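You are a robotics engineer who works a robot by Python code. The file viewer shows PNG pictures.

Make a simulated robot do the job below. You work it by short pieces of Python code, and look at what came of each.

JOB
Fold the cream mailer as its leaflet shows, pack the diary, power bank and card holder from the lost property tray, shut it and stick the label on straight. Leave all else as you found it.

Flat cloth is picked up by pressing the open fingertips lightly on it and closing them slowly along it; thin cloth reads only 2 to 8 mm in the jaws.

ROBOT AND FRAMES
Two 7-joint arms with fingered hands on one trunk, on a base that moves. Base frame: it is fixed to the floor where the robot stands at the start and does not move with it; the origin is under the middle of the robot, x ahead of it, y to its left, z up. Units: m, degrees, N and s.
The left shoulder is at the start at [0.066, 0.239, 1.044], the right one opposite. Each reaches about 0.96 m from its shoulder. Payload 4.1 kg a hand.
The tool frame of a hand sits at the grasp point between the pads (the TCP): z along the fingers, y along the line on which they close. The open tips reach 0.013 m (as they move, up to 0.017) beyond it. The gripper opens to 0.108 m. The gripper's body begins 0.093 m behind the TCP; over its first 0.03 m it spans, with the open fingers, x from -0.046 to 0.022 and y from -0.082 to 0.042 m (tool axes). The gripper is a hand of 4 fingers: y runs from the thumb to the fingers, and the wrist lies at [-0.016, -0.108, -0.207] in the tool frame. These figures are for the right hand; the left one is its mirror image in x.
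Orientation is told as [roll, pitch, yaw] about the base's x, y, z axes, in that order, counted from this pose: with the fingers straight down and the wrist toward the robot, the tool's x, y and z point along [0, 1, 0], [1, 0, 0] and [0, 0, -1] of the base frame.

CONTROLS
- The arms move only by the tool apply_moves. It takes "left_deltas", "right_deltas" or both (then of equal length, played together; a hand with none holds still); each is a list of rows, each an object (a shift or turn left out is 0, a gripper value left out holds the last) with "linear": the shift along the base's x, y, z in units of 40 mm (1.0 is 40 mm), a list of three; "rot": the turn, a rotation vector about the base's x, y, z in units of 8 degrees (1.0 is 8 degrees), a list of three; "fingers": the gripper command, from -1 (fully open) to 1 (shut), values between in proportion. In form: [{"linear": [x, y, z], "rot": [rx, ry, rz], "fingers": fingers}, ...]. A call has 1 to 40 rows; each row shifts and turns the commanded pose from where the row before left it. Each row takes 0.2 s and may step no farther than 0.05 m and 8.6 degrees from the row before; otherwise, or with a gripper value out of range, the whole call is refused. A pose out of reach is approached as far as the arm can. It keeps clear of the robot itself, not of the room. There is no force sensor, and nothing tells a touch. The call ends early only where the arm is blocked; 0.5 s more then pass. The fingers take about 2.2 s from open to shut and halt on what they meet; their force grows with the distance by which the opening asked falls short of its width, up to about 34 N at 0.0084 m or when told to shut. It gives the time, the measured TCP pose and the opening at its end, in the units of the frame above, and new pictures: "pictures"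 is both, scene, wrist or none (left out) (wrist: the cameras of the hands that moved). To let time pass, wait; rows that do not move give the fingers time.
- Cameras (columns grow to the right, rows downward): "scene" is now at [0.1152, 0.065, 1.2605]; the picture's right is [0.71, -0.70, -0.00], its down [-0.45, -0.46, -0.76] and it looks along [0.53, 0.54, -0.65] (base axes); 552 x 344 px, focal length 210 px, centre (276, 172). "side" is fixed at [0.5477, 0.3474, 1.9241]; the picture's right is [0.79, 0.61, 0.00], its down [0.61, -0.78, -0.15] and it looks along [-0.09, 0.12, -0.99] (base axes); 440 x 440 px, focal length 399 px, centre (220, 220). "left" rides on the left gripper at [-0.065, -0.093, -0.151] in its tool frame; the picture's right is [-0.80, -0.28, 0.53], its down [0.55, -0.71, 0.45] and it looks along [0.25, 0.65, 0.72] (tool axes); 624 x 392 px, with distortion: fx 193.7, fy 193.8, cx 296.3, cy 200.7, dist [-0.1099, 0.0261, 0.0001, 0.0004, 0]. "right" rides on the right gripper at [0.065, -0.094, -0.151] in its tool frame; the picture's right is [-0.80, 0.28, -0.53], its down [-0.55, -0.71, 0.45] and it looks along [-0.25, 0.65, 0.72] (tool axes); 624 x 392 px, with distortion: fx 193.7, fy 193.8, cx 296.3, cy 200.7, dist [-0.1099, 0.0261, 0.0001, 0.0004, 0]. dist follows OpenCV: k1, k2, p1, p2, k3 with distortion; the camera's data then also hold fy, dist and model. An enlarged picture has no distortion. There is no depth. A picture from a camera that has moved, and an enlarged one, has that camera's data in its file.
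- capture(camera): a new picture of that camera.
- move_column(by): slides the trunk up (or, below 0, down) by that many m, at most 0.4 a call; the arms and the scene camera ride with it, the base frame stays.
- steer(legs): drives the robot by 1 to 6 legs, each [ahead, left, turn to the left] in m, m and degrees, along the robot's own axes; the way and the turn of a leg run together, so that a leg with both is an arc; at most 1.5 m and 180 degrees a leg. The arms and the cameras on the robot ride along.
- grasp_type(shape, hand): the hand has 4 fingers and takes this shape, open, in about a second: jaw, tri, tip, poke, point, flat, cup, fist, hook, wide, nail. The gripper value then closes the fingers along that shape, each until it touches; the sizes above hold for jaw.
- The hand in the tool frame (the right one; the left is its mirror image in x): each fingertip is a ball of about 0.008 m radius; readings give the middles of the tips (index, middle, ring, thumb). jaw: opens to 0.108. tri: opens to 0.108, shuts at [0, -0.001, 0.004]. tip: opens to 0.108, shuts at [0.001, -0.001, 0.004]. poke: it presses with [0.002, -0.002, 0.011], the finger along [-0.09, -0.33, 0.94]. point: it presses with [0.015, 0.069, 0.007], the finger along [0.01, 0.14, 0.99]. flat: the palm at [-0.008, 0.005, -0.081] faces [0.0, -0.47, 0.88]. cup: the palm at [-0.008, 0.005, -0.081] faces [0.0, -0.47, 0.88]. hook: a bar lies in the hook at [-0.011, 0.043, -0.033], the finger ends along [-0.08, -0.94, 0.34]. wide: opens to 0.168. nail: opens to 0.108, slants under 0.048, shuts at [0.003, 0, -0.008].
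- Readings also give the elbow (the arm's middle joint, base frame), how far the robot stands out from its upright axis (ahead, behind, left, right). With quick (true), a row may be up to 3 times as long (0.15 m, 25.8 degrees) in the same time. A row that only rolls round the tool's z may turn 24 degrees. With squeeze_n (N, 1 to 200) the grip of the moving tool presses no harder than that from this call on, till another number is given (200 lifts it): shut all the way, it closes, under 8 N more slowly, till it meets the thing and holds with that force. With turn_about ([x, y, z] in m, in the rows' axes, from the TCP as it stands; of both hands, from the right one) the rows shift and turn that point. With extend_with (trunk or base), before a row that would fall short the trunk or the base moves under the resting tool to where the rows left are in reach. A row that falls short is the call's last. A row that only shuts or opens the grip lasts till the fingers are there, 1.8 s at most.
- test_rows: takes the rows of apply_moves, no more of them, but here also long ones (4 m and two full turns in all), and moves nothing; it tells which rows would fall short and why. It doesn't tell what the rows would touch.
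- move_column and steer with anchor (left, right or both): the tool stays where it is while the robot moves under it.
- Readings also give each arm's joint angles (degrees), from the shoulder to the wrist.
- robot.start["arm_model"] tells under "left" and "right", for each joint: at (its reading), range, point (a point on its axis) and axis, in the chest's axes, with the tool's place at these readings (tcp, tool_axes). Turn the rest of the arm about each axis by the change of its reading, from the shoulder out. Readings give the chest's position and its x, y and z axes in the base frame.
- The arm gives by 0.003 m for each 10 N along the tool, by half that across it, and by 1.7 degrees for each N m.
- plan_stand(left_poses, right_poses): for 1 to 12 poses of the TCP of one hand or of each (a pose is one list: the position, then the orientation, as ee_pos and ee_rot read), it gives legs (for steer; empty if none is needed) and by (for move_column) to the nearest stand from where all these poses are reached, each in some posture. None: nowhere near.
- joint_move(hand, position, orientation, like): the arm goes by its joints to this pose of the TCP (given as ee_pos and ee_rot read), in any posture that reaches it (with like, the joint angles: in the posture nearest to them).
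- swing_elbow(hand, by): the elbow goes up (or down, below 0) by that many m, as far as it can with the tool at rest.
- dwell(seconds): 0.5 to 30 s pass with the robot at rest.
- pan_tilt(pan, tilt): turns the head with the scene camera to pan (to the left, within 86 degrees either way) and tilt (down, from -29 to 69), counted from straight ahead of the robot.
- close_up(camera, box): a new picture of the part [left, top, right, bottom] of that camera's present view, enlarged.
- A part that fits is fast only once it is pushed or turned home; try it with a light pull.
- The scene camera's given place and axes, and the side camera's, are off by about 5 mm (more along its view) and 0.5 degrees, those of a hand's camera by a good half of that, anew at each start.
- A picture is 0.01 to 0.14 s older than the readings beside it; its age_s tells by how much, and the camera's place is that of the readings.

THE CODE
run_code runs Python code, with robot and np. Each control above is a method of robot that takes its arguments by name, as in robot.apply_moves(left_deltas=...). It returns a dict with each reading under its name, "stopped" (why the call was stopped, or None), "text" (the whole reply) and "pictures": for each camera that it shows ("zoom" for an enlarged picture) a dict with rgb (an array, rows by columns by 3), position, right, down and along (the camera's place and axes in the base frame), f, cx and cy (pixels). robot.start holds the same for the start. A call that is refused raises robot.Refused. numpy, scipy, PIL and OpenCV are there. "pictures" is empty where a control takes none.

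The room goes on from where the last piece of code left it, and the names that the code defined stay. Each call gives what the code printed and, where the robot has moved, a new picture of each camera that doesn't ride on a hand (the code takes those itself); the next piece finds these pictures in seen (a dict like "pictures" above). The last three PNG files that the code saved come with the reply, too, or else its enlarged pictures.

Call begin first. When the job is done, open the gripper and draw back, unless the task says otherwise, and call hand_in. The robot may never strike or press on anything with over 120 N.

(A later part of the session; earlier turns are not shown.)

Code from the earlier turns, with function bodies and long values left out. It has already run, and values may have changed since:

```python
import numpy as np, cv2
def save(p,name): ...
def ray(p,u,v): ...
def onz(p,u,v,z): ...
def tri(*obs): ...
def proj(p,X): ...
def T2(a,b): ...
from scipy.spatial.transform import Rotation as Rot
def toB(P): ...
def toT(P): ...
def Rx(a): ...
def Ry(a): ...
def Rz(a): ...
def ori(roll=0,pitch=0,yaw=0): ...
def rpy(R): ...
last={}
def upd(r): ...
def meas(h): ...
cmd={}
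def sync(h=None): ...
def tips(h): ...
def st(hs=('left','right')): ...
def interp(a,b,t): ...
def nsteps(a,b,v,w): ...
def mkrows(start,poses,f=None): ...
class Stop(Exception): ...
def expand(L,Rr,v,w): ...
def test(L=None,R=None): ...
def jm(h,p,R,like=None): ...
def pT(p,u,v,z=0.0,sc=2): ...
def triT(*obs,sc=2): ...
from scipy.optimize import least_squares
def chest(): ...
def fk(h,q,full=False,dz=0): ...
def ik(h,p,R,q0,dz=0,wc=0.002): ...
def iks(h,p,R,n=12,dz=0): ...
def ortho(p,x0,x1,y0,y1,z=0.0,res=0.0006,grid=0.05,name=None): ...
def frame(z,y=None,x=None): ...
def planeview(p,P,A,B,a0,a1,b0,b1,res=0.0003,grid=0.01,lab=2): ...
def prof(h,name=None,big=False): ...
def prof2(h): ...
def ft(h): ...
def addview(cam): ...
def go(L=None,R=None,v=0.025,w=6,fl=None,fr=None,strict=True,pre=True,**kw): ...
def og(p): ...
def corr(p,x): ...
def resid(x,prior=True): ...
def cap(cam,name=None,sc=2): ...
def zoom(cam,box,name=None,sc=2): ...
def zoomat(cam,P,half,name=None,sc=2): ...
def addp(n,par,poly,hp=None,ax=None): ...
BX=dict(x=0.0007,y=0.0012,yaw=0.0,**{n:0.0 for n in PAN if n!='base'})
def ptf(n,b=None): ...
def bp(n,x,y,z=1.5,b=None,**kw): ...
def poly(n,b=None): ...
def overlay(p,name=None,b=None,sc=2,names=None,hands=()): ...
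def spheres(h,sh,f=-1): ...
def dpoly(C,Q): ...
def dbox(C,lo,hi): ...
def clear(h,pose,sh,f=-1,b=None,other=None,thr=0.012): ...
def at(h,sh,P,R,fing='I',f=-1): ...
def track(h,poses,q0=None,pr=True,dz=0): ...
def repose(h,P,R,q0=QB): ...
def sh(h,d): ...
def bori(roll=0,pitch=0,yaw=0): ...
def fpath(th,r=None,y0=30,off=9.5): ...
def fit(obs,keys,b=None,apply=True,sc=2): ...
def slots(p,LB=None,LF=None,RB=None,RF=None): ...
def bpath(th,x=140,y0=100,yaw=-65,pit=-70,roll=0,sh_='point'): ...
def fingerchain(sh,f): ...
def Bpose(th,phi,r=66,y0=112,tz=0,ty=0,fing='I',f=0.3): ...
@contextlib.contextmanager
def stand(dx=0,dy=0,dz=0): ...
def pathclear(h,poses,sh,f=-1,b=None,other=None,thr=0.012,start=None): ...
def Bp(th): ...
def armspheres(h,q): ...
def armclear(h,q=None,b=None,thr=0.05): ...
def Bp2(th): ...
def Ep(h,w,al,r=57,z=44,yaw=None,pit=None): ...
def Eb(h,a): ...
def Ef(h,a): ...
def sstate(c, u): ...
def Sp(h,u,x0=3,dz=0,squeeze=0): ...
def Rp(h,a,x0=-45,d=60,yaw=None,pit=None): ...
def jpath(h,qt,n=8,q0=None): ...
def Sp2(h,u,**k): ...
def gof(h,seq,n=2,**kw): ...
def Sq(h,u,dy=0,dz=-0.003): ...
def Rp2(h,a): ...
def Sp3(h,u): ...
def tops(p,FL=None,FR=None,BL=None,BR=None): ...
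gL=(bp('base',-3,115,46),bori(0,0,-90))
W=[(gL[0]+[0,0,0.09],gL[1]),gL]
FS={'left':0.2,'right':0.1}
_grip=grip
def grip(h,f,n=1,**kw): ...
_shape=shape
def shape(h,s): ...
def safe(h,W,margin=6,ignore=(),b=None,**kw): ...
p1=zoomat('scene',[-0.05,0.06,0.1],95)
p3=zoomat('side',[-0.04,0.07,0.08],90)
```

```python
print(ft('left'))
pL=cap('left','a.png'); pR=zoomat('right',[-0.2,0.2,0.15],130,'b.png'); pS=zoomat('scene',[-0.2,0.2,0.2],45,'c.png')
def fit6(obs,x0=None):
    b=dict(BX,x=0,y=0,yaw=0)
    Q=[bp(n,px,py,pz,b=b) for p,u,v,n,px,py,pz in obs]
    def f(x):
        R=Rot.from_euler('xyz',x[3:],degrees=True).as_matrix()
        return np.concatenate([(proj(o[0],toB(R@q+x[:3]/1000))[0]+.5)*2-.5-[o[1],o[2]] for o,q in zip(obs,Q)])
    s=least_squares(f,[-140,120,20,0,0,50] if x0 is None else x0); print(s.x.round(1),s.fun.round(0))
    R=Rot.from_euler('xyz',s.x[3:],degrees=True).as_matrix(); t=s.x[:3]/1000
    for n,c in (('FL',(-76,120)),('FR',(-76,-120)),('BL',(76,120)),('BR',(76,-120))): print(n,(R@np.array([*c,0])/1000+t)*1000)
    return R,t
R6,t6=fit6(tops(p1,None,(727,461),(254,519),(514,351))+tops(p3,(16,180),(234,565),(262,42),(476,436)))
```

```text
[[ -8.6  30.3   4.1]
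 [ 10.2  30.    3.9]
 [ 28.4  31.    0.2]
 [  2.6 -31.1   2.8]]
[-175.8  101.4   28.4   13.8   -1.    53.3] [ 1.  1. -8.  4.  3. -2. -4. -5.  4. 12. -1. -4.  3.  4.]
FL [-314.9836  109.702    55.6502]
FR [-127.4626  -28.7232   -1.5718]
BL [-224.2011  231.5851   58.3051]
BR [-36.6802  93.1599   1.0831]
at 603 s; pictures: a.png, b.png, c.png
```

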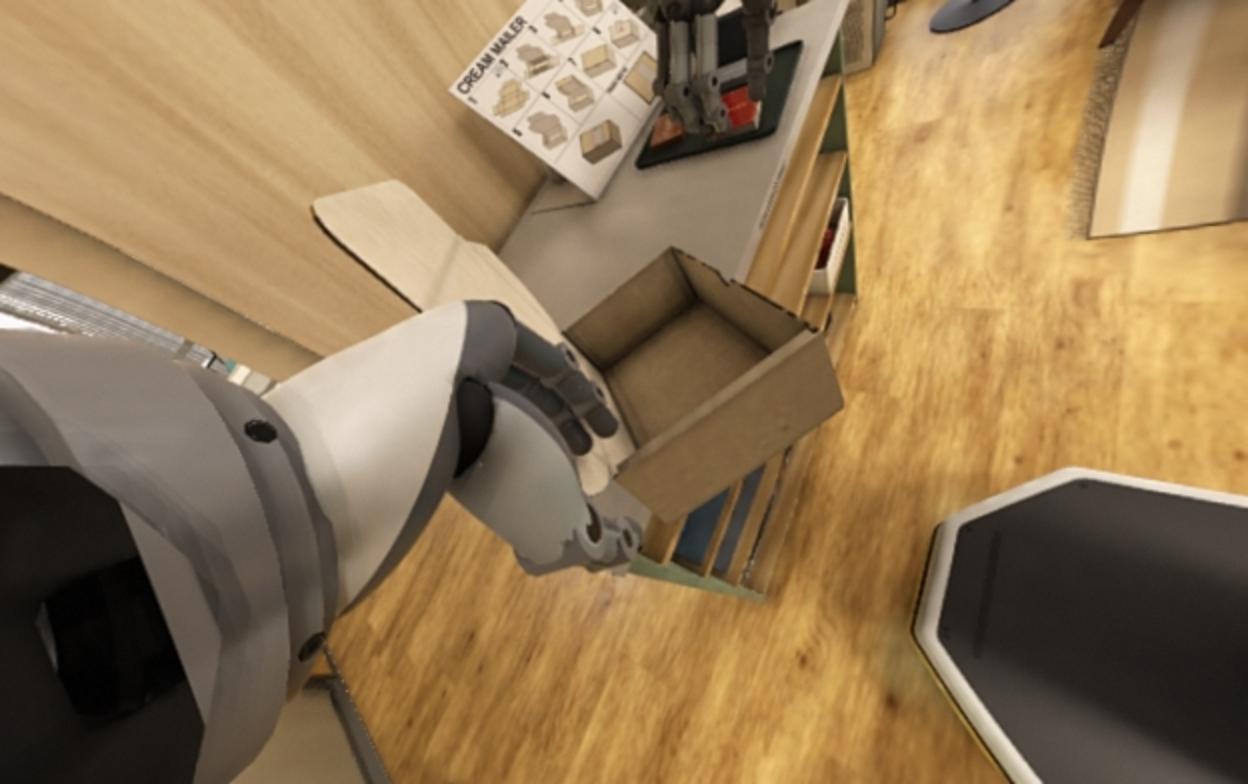

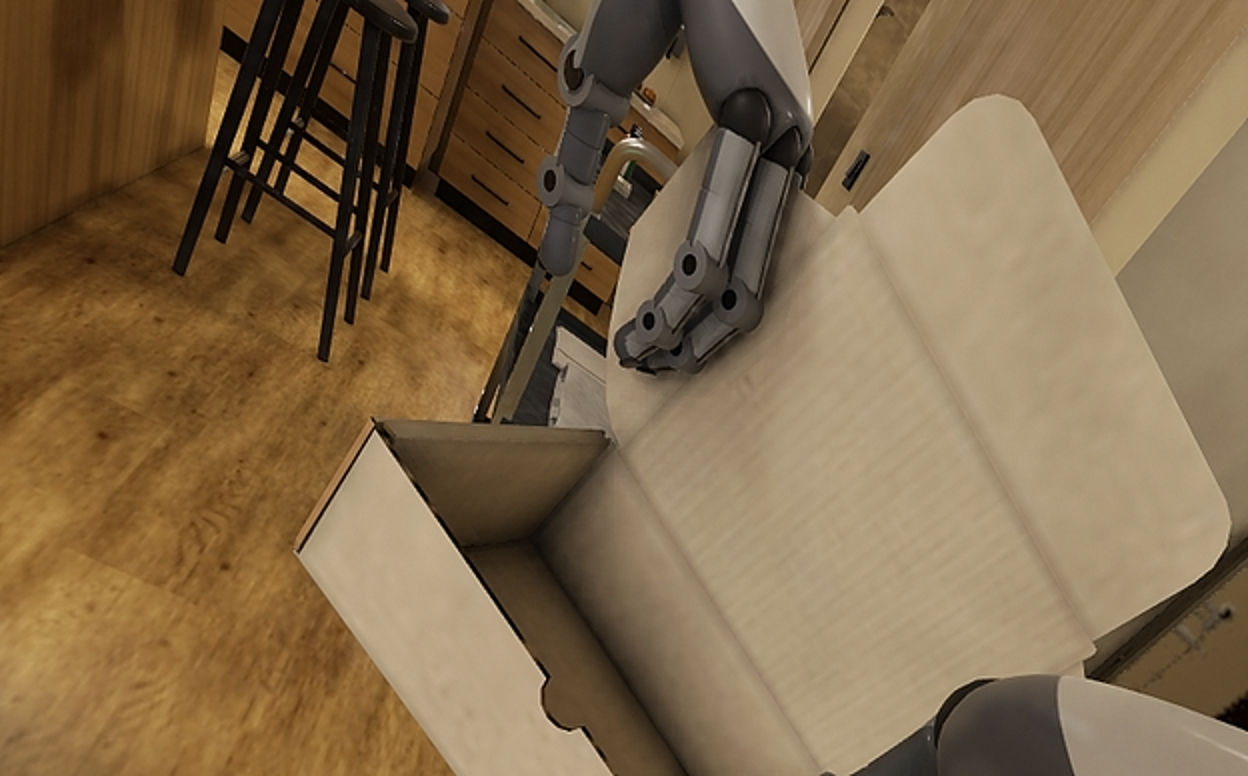

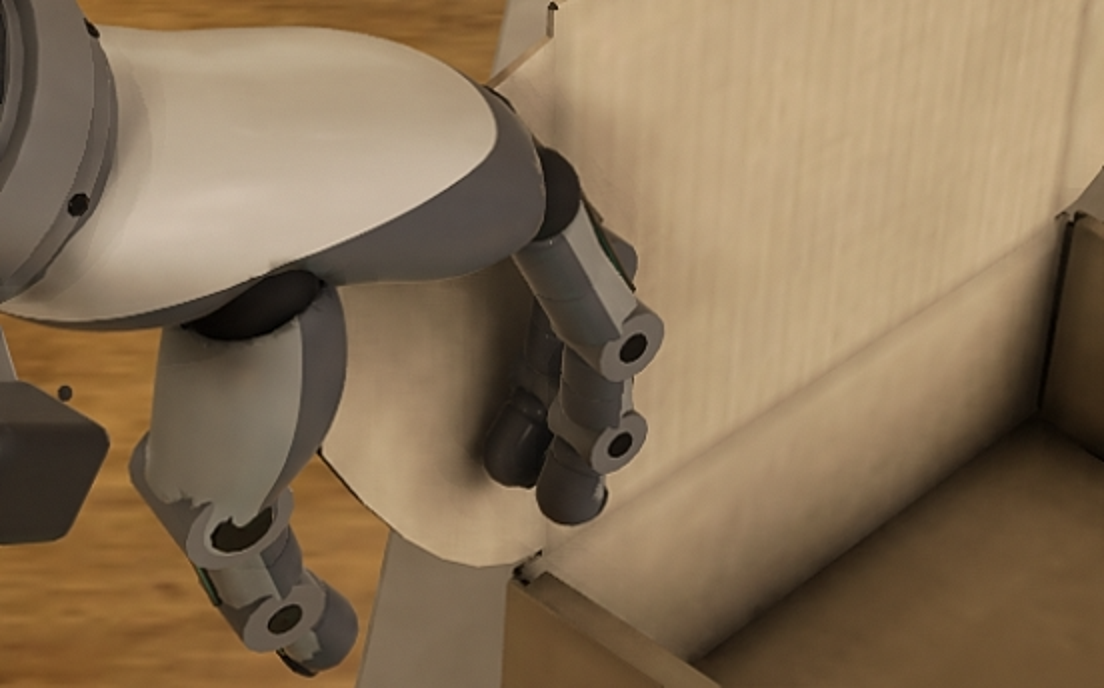

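```python
go(L=([-0.17,0.195,0.172],ori(0,0,-41)),v=0.006)
p1=zoomat('scene',[-0.08,0.08,0.1],95,'a.png')
go(L=([-0.115,0.175,0.16],ori(0,0,-42)),v=0.006)
p1=zoomat('scene',[-0.05,0.06,0.1],95,'b.png'); p3=zoomat('side',[-0.04,0.07,0.08],90,'c.png')
```

```text
at 609 s; pictures: scene, side, a.png, b.png, c.png
```

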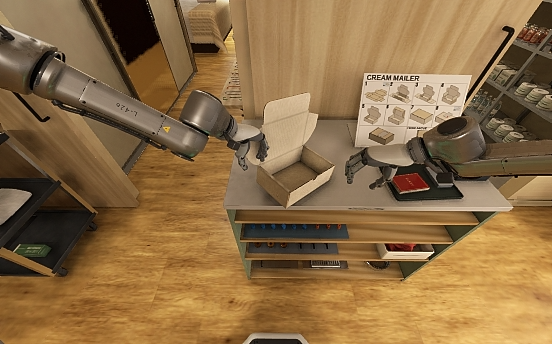

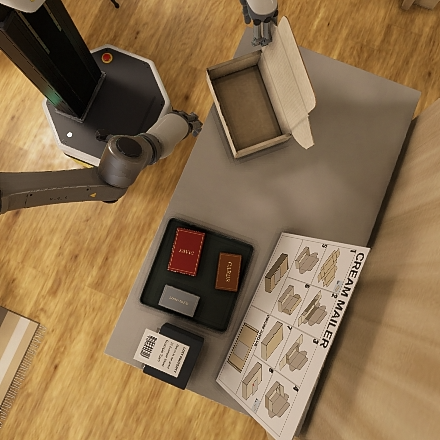

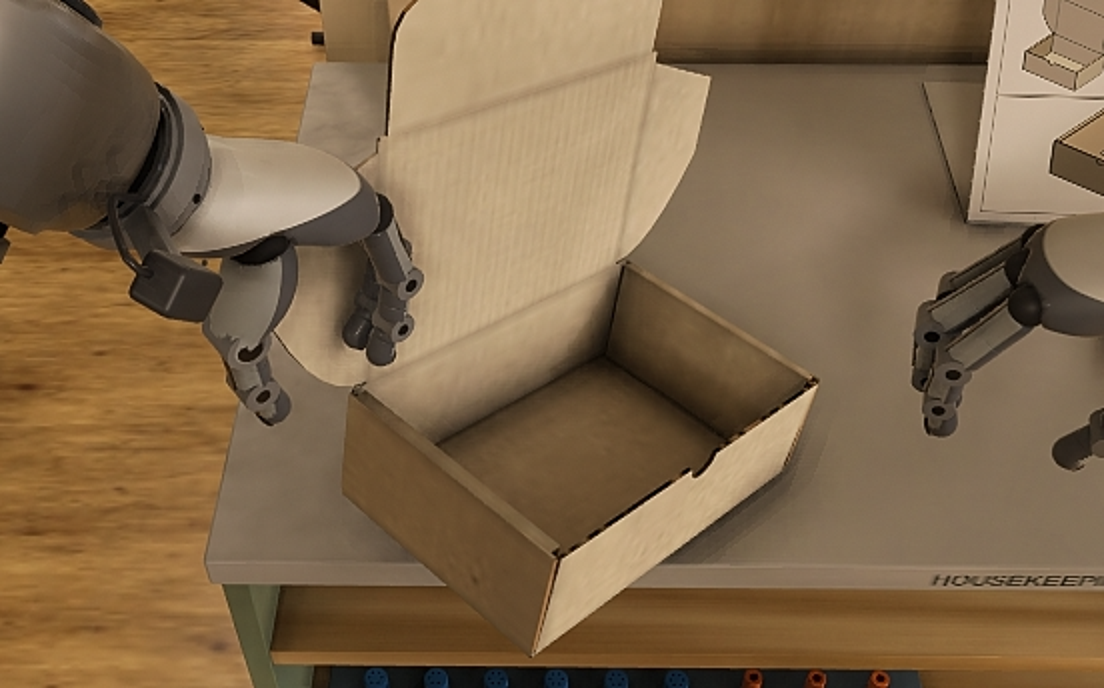

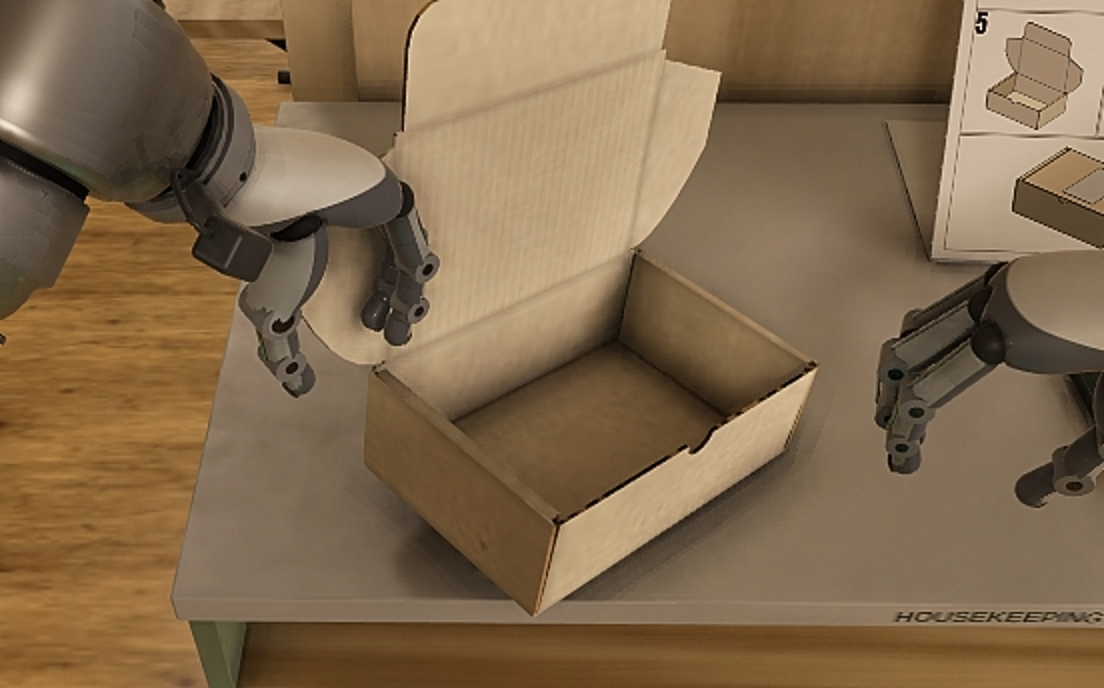

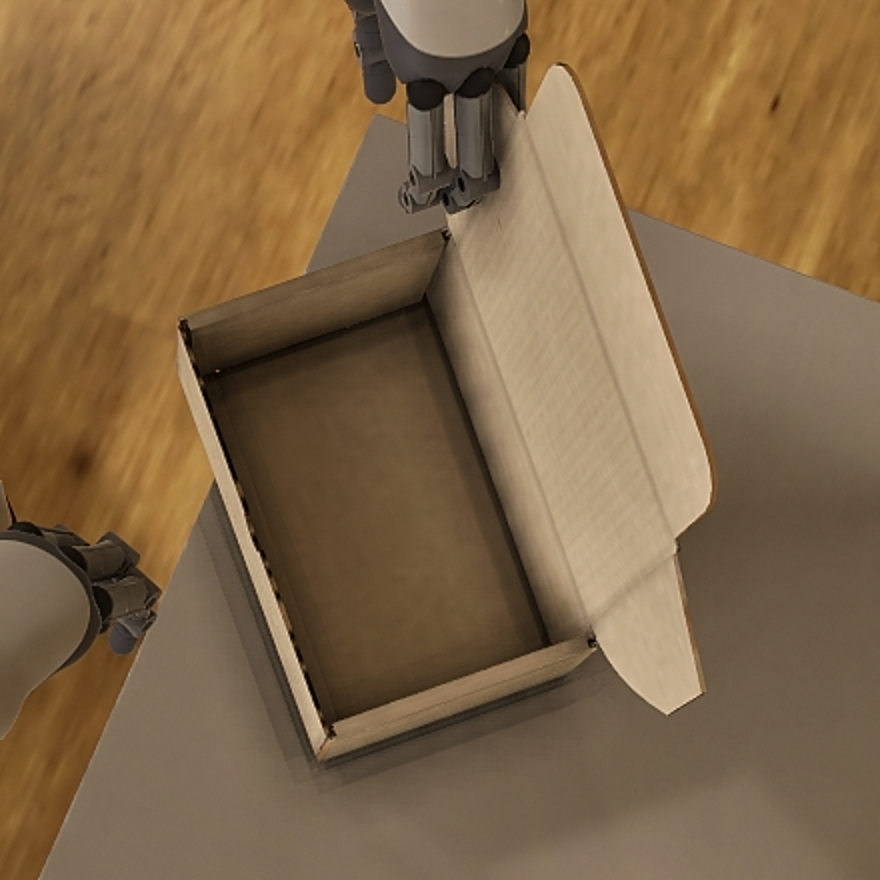

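```python
R6,t6=fit6(tops(p1,(557,522),(817,365),(375,369),(637,250))+tops(p3,(180,321),(329,738),(447,230),(595,643)))
test(L=[([-0.06,0.2,0.155],ori(0,0,-60)),([-0.005,0.2,0.15],ori(0,0,-78))])
go(L=[([-0.06,0.2,0.155],ori(0,0,-60)),([-0.005,0.2,0.15],ori(0,0,-78))],v=0.006,w=2)
go(L=sh('left',[0,0,-0.025]),v=0.004); st(['left'])
p1=zoomat('scene',[-0.05,0.06,0.1],95,'b.png'); p3=zoomat('side',[-0.04,0.07,0.08],90,'c.png')
```

```text
[-66.1  39.7  18.9   9.7   0.1  43.1] [-2.  2.  1. -1. -5.  1.  2.  0. -3. -3.  3.  6. -2. -4.  2.  5.]
FL [-202.3745   74.2677   39.201 ]
FR [-40.8995 -98.6149  -1.264 ]
BL [-91.3141 178.0442  39.0113]
BR [70.1609  5.1615 -1.4537]
every row is in reach
left fingertips at the last pose, as now bent (base frame): [[0.345, 0.903, 0.997], [0.361, 0.911, 0.996], [0.377, 0.918, 1.0], [0.328, 0.962, 0.998]]
left pos [ -5.2557 201.6309 125.6   ] rpy [ -0.2   0.8 -78.3] err [-0.3  1.6  0.6] [ 0.7  0.4 -0.3] w 0.0444 jaw J [102.0, 40.6, -136.1, 74.3, 9.9, 35.3, 83.7]
at 616 s; pictures: scene, side, b.png, c.png
```

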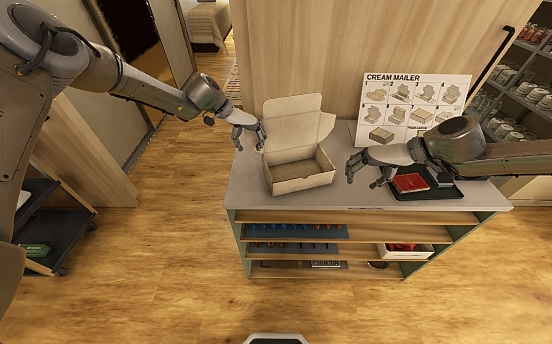

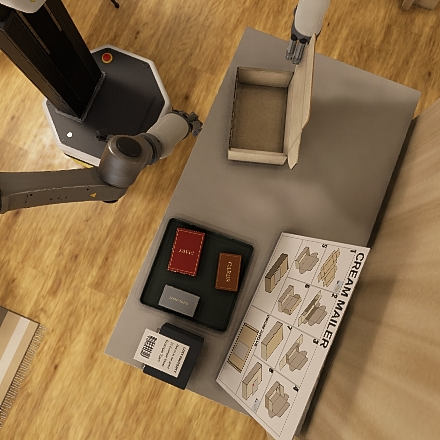

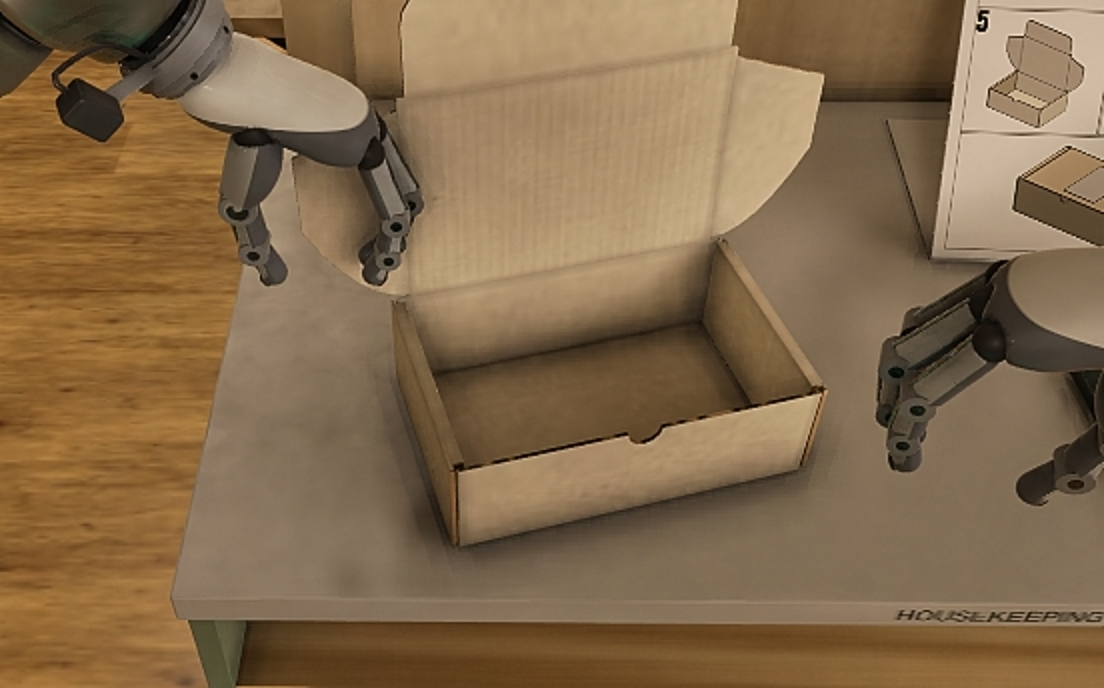

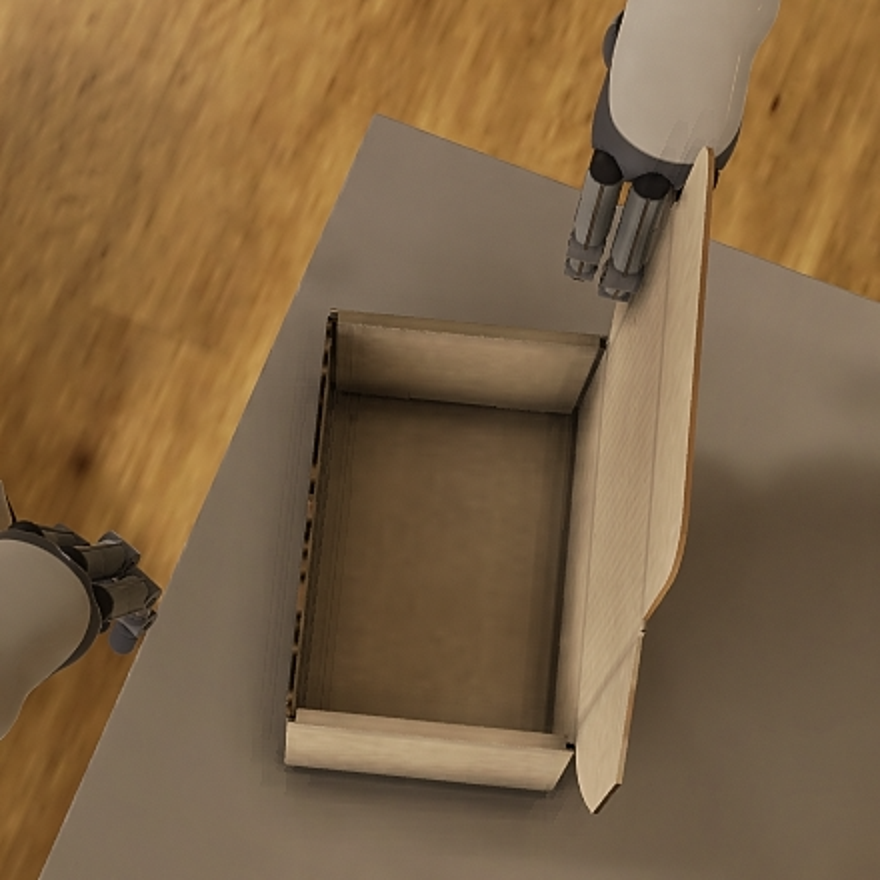

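```python
import inspect
print(BX)
st()
```

```text
{'x': -0.03915377682926658, 'y': 0.03532856498145849, 'yaw': 52.16572804930471, 'F': 90, 'B': 87, 'lid': 1, 'tuck': 0.0, 'dL': 0.0, 'eFL': 90, 'eBL': 90, 'sL': 90, 'pL': 90, 'iL': 90, 'dR': 0.0, 'eFR': 90, 'eBR': 90, 'sR': 90, 'pR': 90, 'iR': 90}
left pos [ -5.2557 201.6309 125.6   ] rpy [ -0.2   0.8 -78.3] err [-0.3  1.6  0.6] [ 0.7  0.4 -0.3] w 0.0444 jaw J [102.0, 40.6, -136.1, 74.3, 9.9, 35.3, 83.7]
right pos [-179.8501 -142.5708  146.5   ] rpy [ -0.2 -10.   70.2] err [ 1.8  0.9 -0.2] [0.  0.1 0. ] w 0.048 jaw J [86.5, 84.8, -117.0, 112.2, -17.9, 22.1, 88.8]
at 616 s; pictures: none, as the robot has not moved
```

```python
R_,t_=fit6(tops(p1,(457,468),(825,390),(397,301),(724,237))+tops(p3,(332,311),(287,720),(606,338),(574,748)),[-30,30,0,0,0,15])
fit(tops(p1,(457,468),(825,390),(397,301),(724,237))+tops(p3,(332,311),(287,720),(606,338),(574,748)),['x','y','yaw'])
pa=zoomat('scene',[0.03,0.08,0.04],130); overlay(pa,'a.png')
pb=zoomat('side',[0.05,0.06,0.04],75); overlay(pb,'b.png')
pc=cap('left','c.png')
print(ft('left'))
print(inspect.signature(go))
```

```text
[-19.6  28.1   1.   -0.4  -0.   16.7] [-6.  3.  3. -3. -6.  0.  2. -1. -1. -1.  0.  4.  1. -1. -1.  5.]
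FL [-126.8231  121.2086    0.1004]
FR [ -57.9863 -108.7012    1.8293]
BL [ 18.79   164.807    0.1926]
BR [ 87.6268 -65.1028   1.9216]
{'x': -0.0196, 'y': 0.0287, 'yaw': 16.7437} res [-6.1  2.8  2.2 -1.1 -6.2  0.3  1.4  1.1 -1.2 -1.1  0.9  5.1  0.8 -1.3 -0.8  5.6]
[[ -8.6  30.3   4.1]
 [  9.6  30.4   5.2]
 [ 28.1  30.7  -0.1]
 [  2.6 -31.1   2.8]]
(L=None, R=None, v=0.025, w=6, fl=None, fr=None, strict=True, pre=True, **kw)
at 616 s; pictures: a.png, b.png, c.png
```

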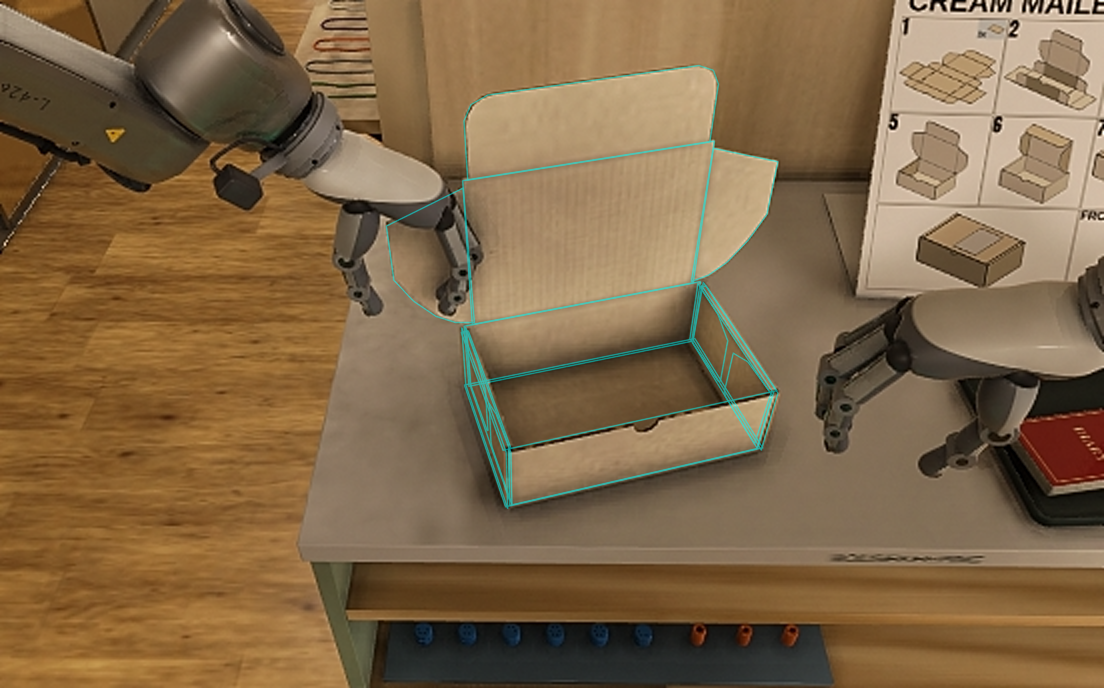

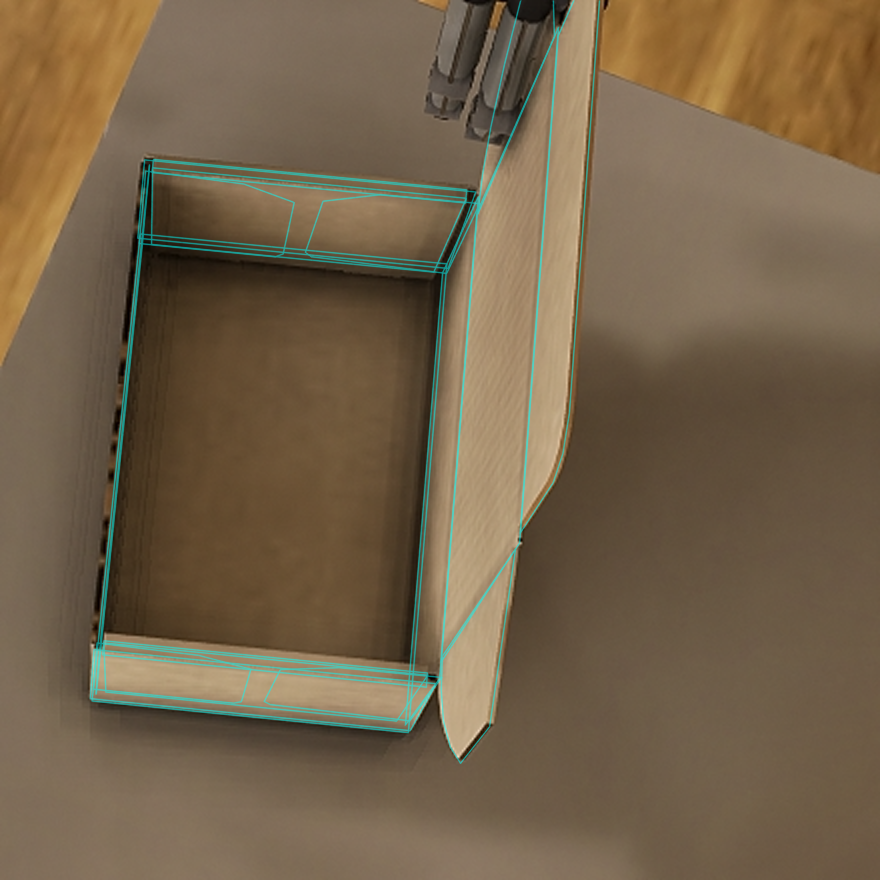

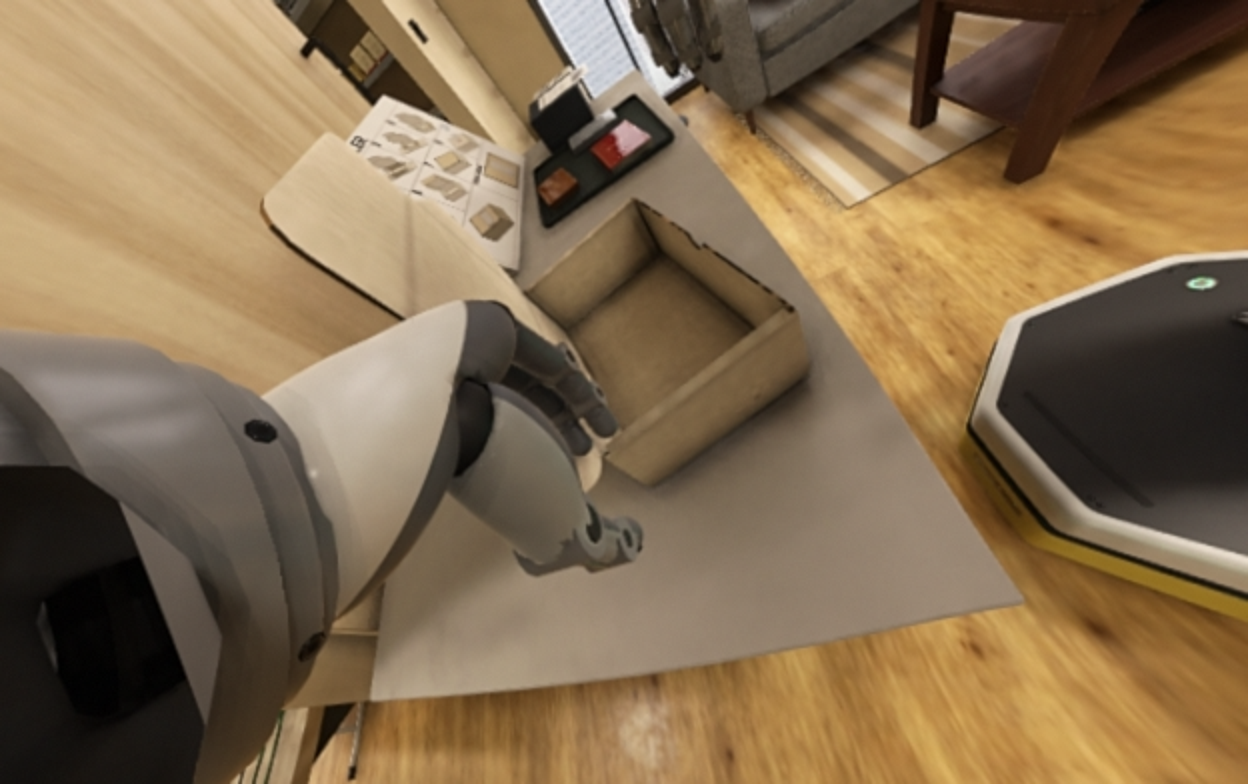

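```python
Rh=bori(0,-3,10)
for y in (0,20,40):
    P1=(bp('base',-62,y,115),Rh); P2=(bp('base',-62,y,16),Rh)
    W=[(cmd['right'][0]+[0,0,0.0],Rh),P1,P2]
    print(y,pathclear('right',W,'jaw',-0.8,other=('left',cmd['left'],'jaw',0.2),thr=0.03))
    print(test(R=W))
```

```text
0 {'F': ('T1', 18, 2), 'base': ('I3', 4, 2), 'table': ('T3', 3, 2)}
every row is in reach
right fingertips at the last pose, as now bent (base frame): [[0.337, 0.76, 0.863], [0.349, 0.746, 0.863], [0.361, 0.733, 0.867], [0.297, 0.708, 0.861]]
{'stopped': None, 'text': 'every row is in reach\nright fingertips at the last pose, as now bent (base frame): [[0.337, 0.76, 0.863], [0.349, 0.746, 0.863], [0.361, 0.733, 0.867], [0.297, 0.708, 0.861]]', 'every row is in reach': '', 'right fingertips at the last pose, as now bent (base frame)': [[0.337, 0.76, 0.863], [0.349, 0.746, 0.863], [0.361, 0.733, 0.867], [0.297, 0.708, 0.861]], 'pictures': {}}
20 {'F': ('T1', 18, 2), 'base': ('I3', 4, 2), 'table': ('T3', 3, 2)}
every row is in reach
right fingertips at the last pose, as now bent (base frame): [[0.326, 0.776, 0.863], [0.338, 0.763, 0.863], [0.35, 0.75, 0.867], [0.287, 0.725, 0.86]]
{'stopped': None, 'text': 'every row is in reach\nright fingertips at the last pose, as now bent (base frame): [[0.326, 0.776, 0.863], [0.338, 0.763, 0.863], [0.35, 0.75, 0.867], [0.287, 0.725, 0.86]]', 'every row is in reach': '', 'right fingertips at the last pose, as now bent (base frame)': [[0.326, 0.776, 0.863], [0.338, 0.763, 0.863], [0.35, 0.75, 0.867], [0.287, 0.725, 0.86]], 'pictures': {}}
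40 {'F': ('T1', 18, 2), 'base': ('I3', 4, 2), 'table': ('T3', 3, 2)}
every row is in reach
right fingertips at the last pose, as now bent (base frame): [[0.316, 0.793, 0.863], [0.328, 0.78, 0.863], [0.339, 0.767, 0.867], [0.276, 0.742, 0.86]]
{'stopped': None, 'text': 'every row is in reach\nright fingertips at the last pose, as now bent (base frame): [[0.316, 0.793, 0.863], [0.328, 0.78, 0.863], [0.339, 0.767, 0.867], [0.276, 0.742, 0.86]]', 'every row is in reach': '', 'right fingertips at the last pose, as now bent (base frame)': [[0.316, 0.793, 0.863], [0.328, 0.78, 0.863], [0.339, 0.767, 0.867], [0.276, 0.742, 0.86]], 'pictures': {}}
at 616 s; pictures: scene, side
```

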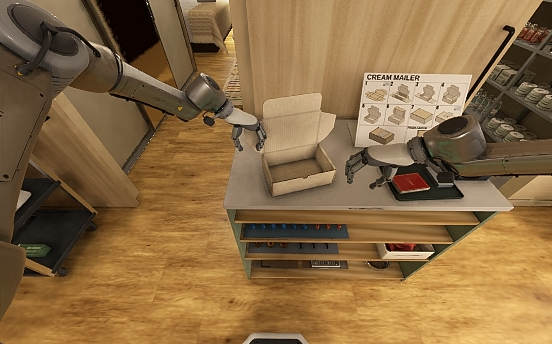

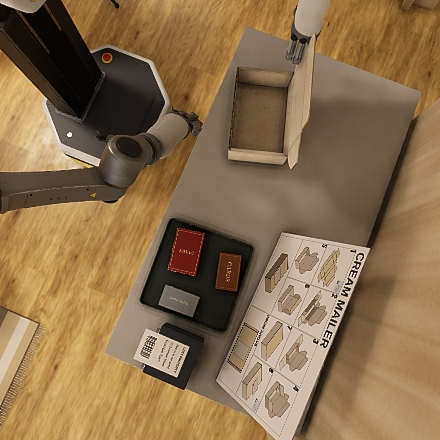

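```python
grip('right',-0.8,squeeze_n=200)
y=40
safe('right',[(cmd['right'][0]+[0,0,0.0],Rh),(bp('base',-62,y,115),Rh)])
safe('right',[(bp('base',-62,y,22),Rh)],v=0.015)
go(R=(bp('base',-62,y,8),Rh),v=0.004)
st()
pa=zoomat('scene',[0.0,0.08,0.08],110); overlay(pa,'a.png')
```

```text
left pos [ -5.8273 202.1995 125.5   ] rpy [ -0.3   0.8 -78.3] err [-0.8  2.2  0.5] [ 0.7  0.5 -0.3] w 0.0454 jaw J [101.4, 40.4, -136.0, 73.9, 10.0, 35.1, 83.4]
right pos [-86.9743  50.3973  12.2   ] rpy [-0.2 -2.8 27. ] err [3.5 1.3 4.2] [-0.3  0.1  0.2] w 0.0983 jaw J [85.8, 42.8, -120.9, 107.4, 13.9, -38.7, 108.6]
at 625 s; pictures: scene, side, a.png
```

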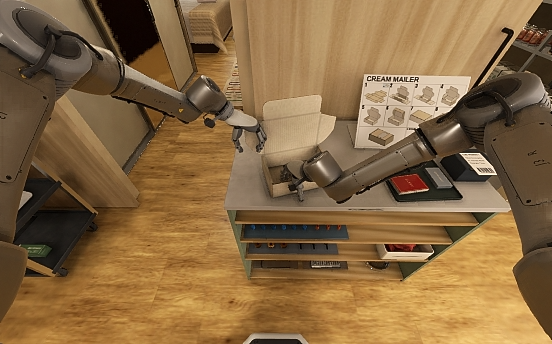

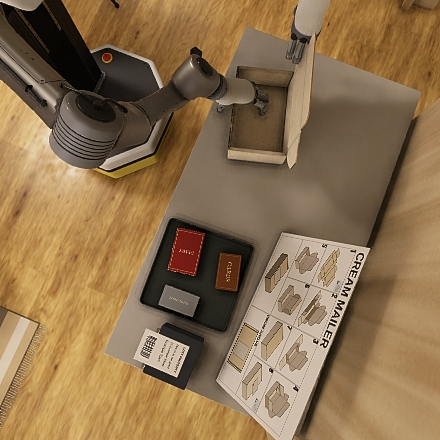

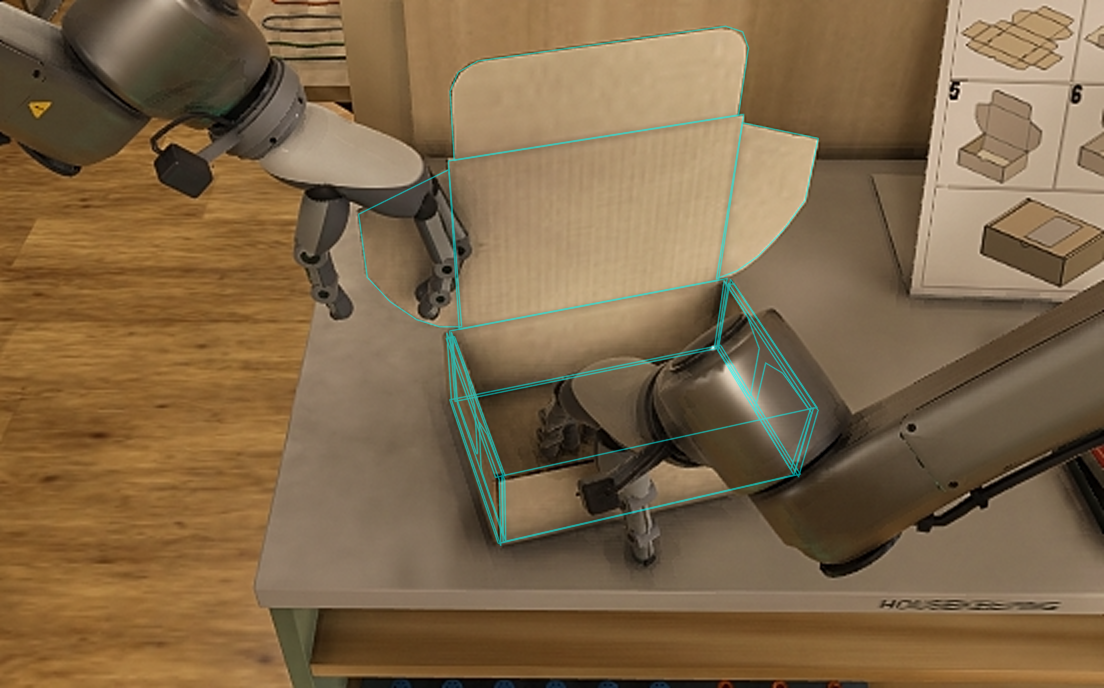

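```python
go(L=(cmd['left'][0]+[0,0,0.015],cmd['left'][1]),v=0.003)
st()
pa=zoomat('scene',[0.0,0.08,0.08],110); overlay(pa,'a.png')
```

```text
left pos [ -5.2925 202.2623 139.3   ] rpy [ -0.2   0.8 -78.4] err [-0.3  2.3 -0.7] [ 0.7  0.4 -0.4] w 0.0462 jaw J [100.0, 42.5, -130.2, 72.3, -0.2, 37.0, 91.1]
right pos [-87.5091  50.3344  12.3   ] rpy [-0.2 -2.7 27.1] err [3.  1.2 4.3] [-0.3  0.2  0.3] w 0.0982 jaw J [86.0, 42.8, -121.0, 107.5, 14.0, -38.7, 108.5]
at 627 s; pictures: scene, side, a.png
```

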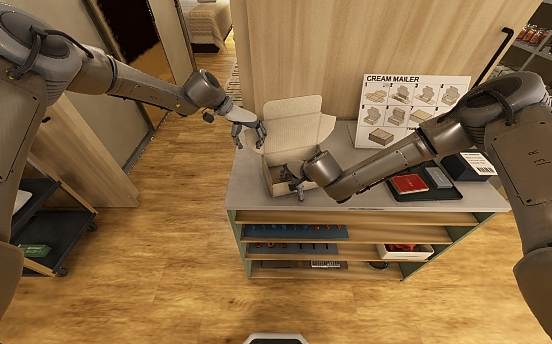

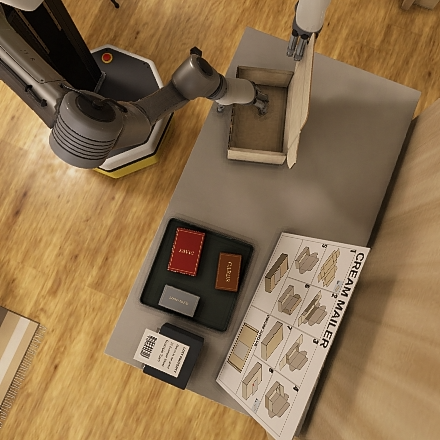

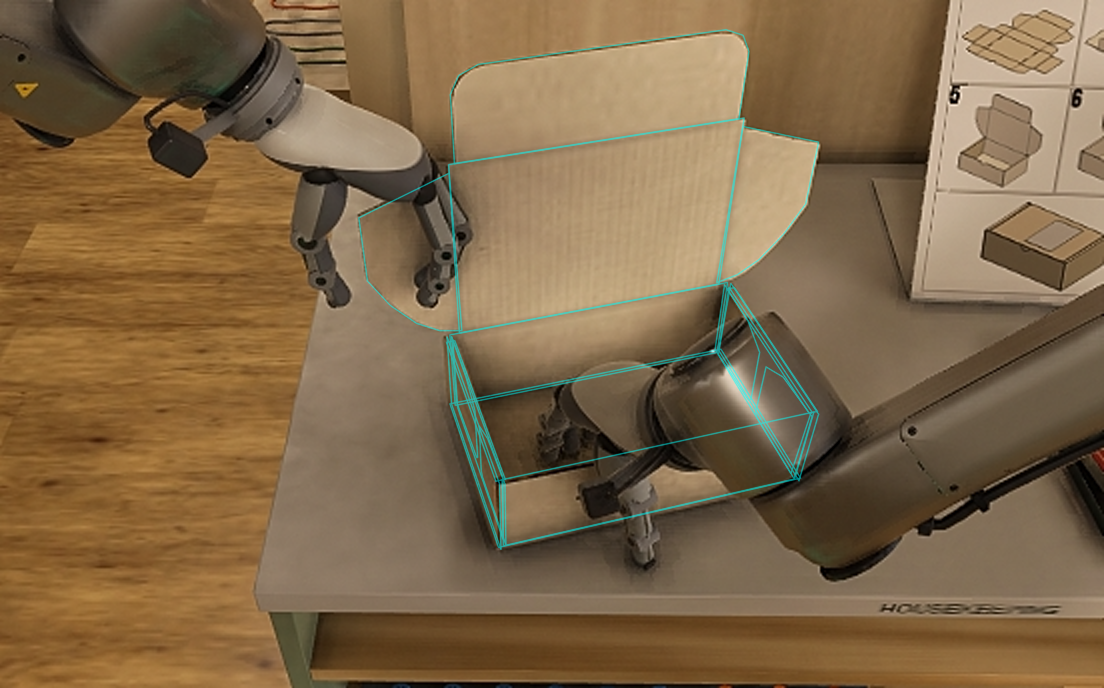

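```python
ey=Rz(BX['yaw'])@[0,1,0]
go(L=(cmd['left'][0]+[0,0,0.030]+0.012*ey,cmd['left'][1]),v=0.004)
st()
pa=zoomat('scene',[0.0,0.08,0.10],110); overlay(pa,'a.png')
```

```text
left pos [ -8.6412 211.3484 168.9   ] rpy [ -0.3   0.8 -78.4] err [-0.2 -0.1 -1.1] [ 0.7  0.5 -0.4] w 0.0453 jaw J [101.6, 45.6, -128.2, 73.4, -4.6, 39.4, 94.8]
right pos [-87.6578  50.1674  11.8   ] rpy [-0.2 -2.7 27.2] err [2.8 1.  3.8] [-0.3  0.2  0.4] w 0.0968 jaw J [86.0, 42.9, -120.9, 107.6, 14.0, -38.6, 108.5]
at 629 s; pictures: scene, side, a.png
```

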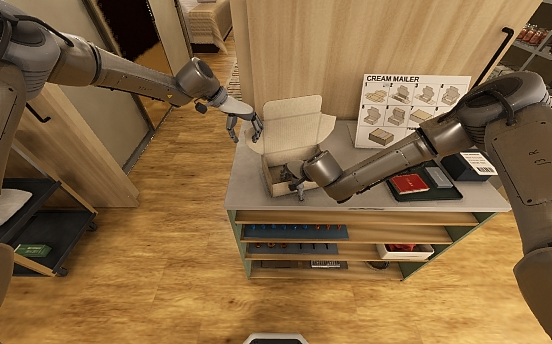

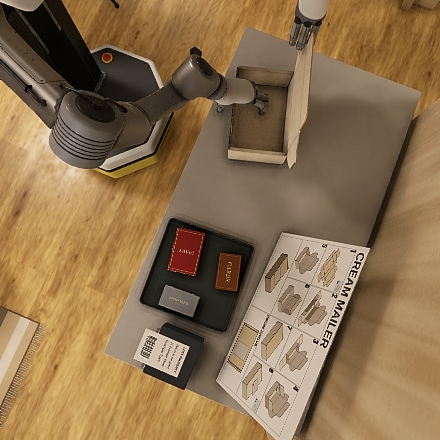

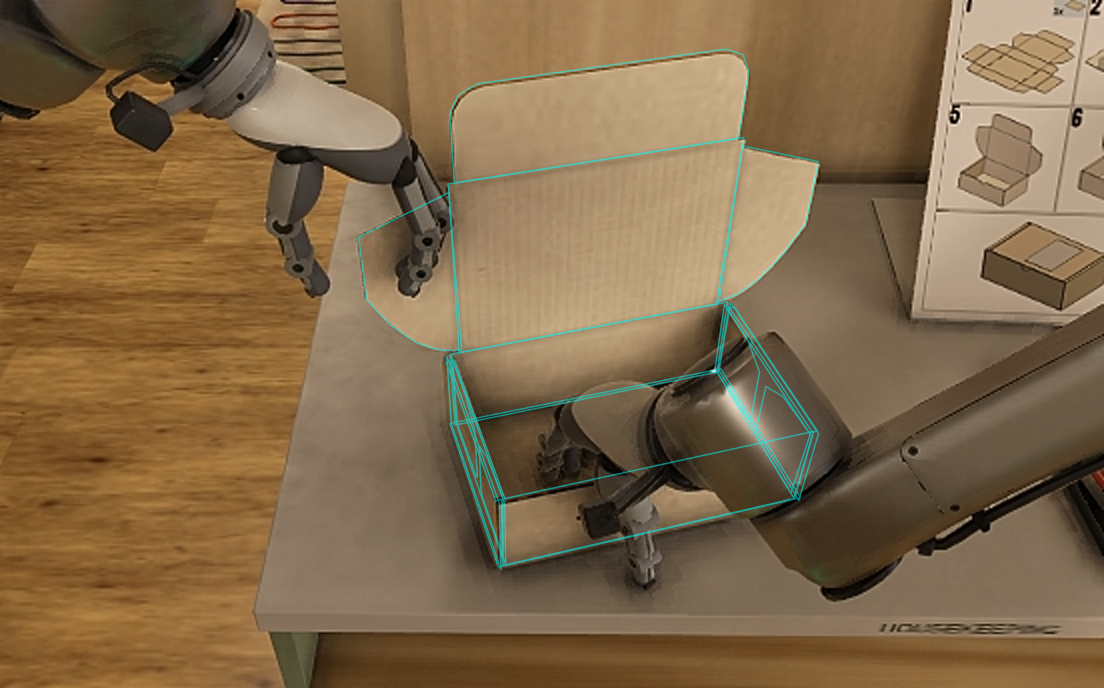

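```python
go(L=(cmd['left'][0]+[0,0,0.045]+0.045*ey,cmd['left'][1]),v=0.006)
go(L=(cmd['left'][0]+[0,0,0.01]+0.04*ey,cmd['left'][1]),v=0.012)
st()
pa=zoomat('scene',[0.0,0.08,0.10],120); overlay(pa,'a.png')
print(clear('left',cmd['left'],'jaw',0.2,thr=0.08))
```

```text
left pos [-32.3381 295.1137 224.5   ] rpy [ -0.2   0.7 -78.3] err [ 0.6  2.2 -0.5] [ 0.6  0.3 -0.3] w 0.0452 jaw J [105.1, 57.7, -127.5, 78.5, -10.5, 45.7, 95.2]
right pos [-87.5352  50.2379  12.1   ] rpy [-0.2 -2.6 26.9] err [2.9 1.1 4.1] [-0.4  0.3  0.1] w 0.0973 jaw J [86.0, 42.9, -121.0, 107.5, 14.2, -38.8, 108.6]
{'dL': ('M2', 52)}
at 634 s; pictures: scene, side, a.png
```

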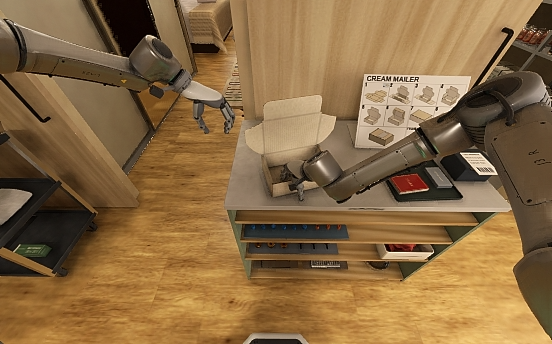

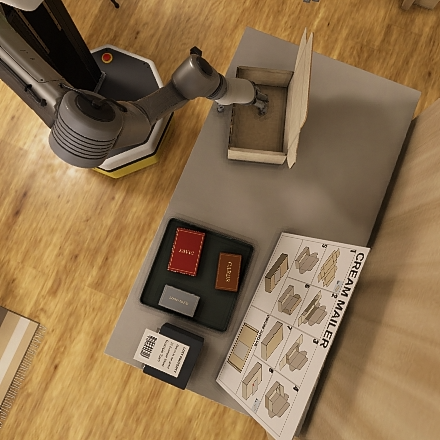

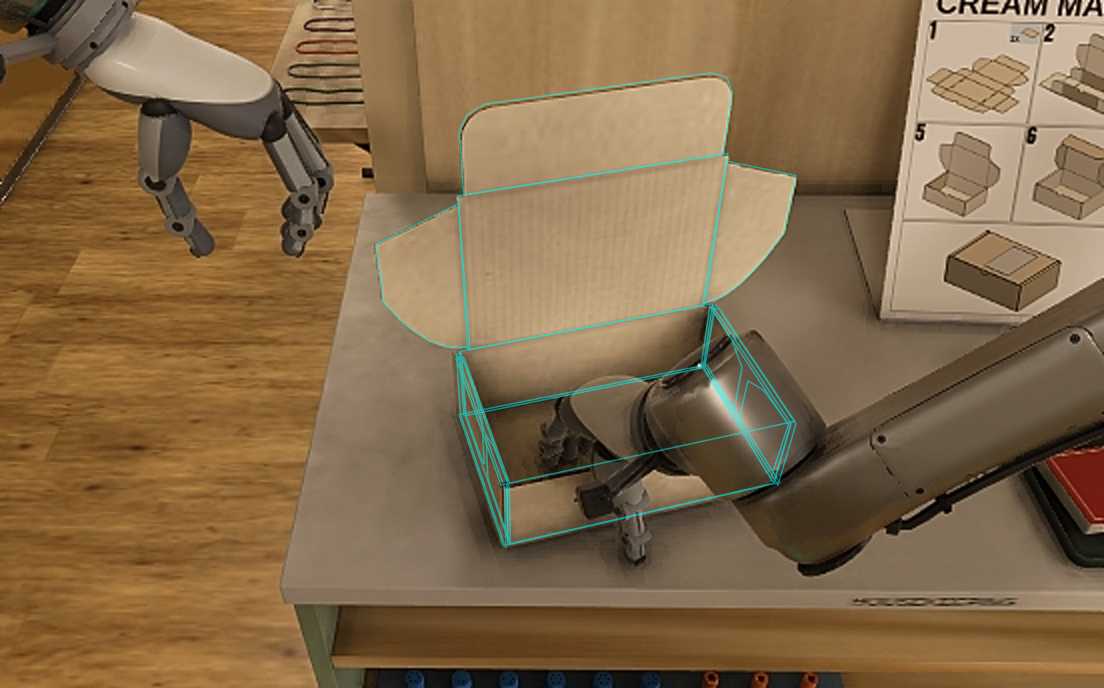

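```python
go(R=(bp('base',-62,40,30),Rh),v=0.008)
safe('right',[(bp('base',-76.5,45,50),bori(0,0,0))],v=0.012)
grip('right',0.3)
pa=zoomat('side',[-0.04,0.04,0.04],70); overlay(pa,'a.png')
grip('right',1,n=3,squeeze_n=20)
print(ft('right')); st(['right'])
pb=zoomat('scene',[0.0,0.05,0.08],110); overlay(pb,'b.png')
```

```text
[[  8.9   2.5   4.6]
 [-11.3   3.9   2.9]
 [-27.4   2.7   1.1]
 [  1.3  -9.8   3. ]]
right pos [-102.5352   51.0743   50.2   ] rpy [ 0.3  0.1 16.6] err [3.3 1.3 0.2] [ 0.3  0.2 -0.1] w 0.0 jaw J [91.3, 42.6, -121.0, 114.7, 24.6, -48.2, 113.5]
at 640 s; pictures: scene, side, a.png, b.png
```

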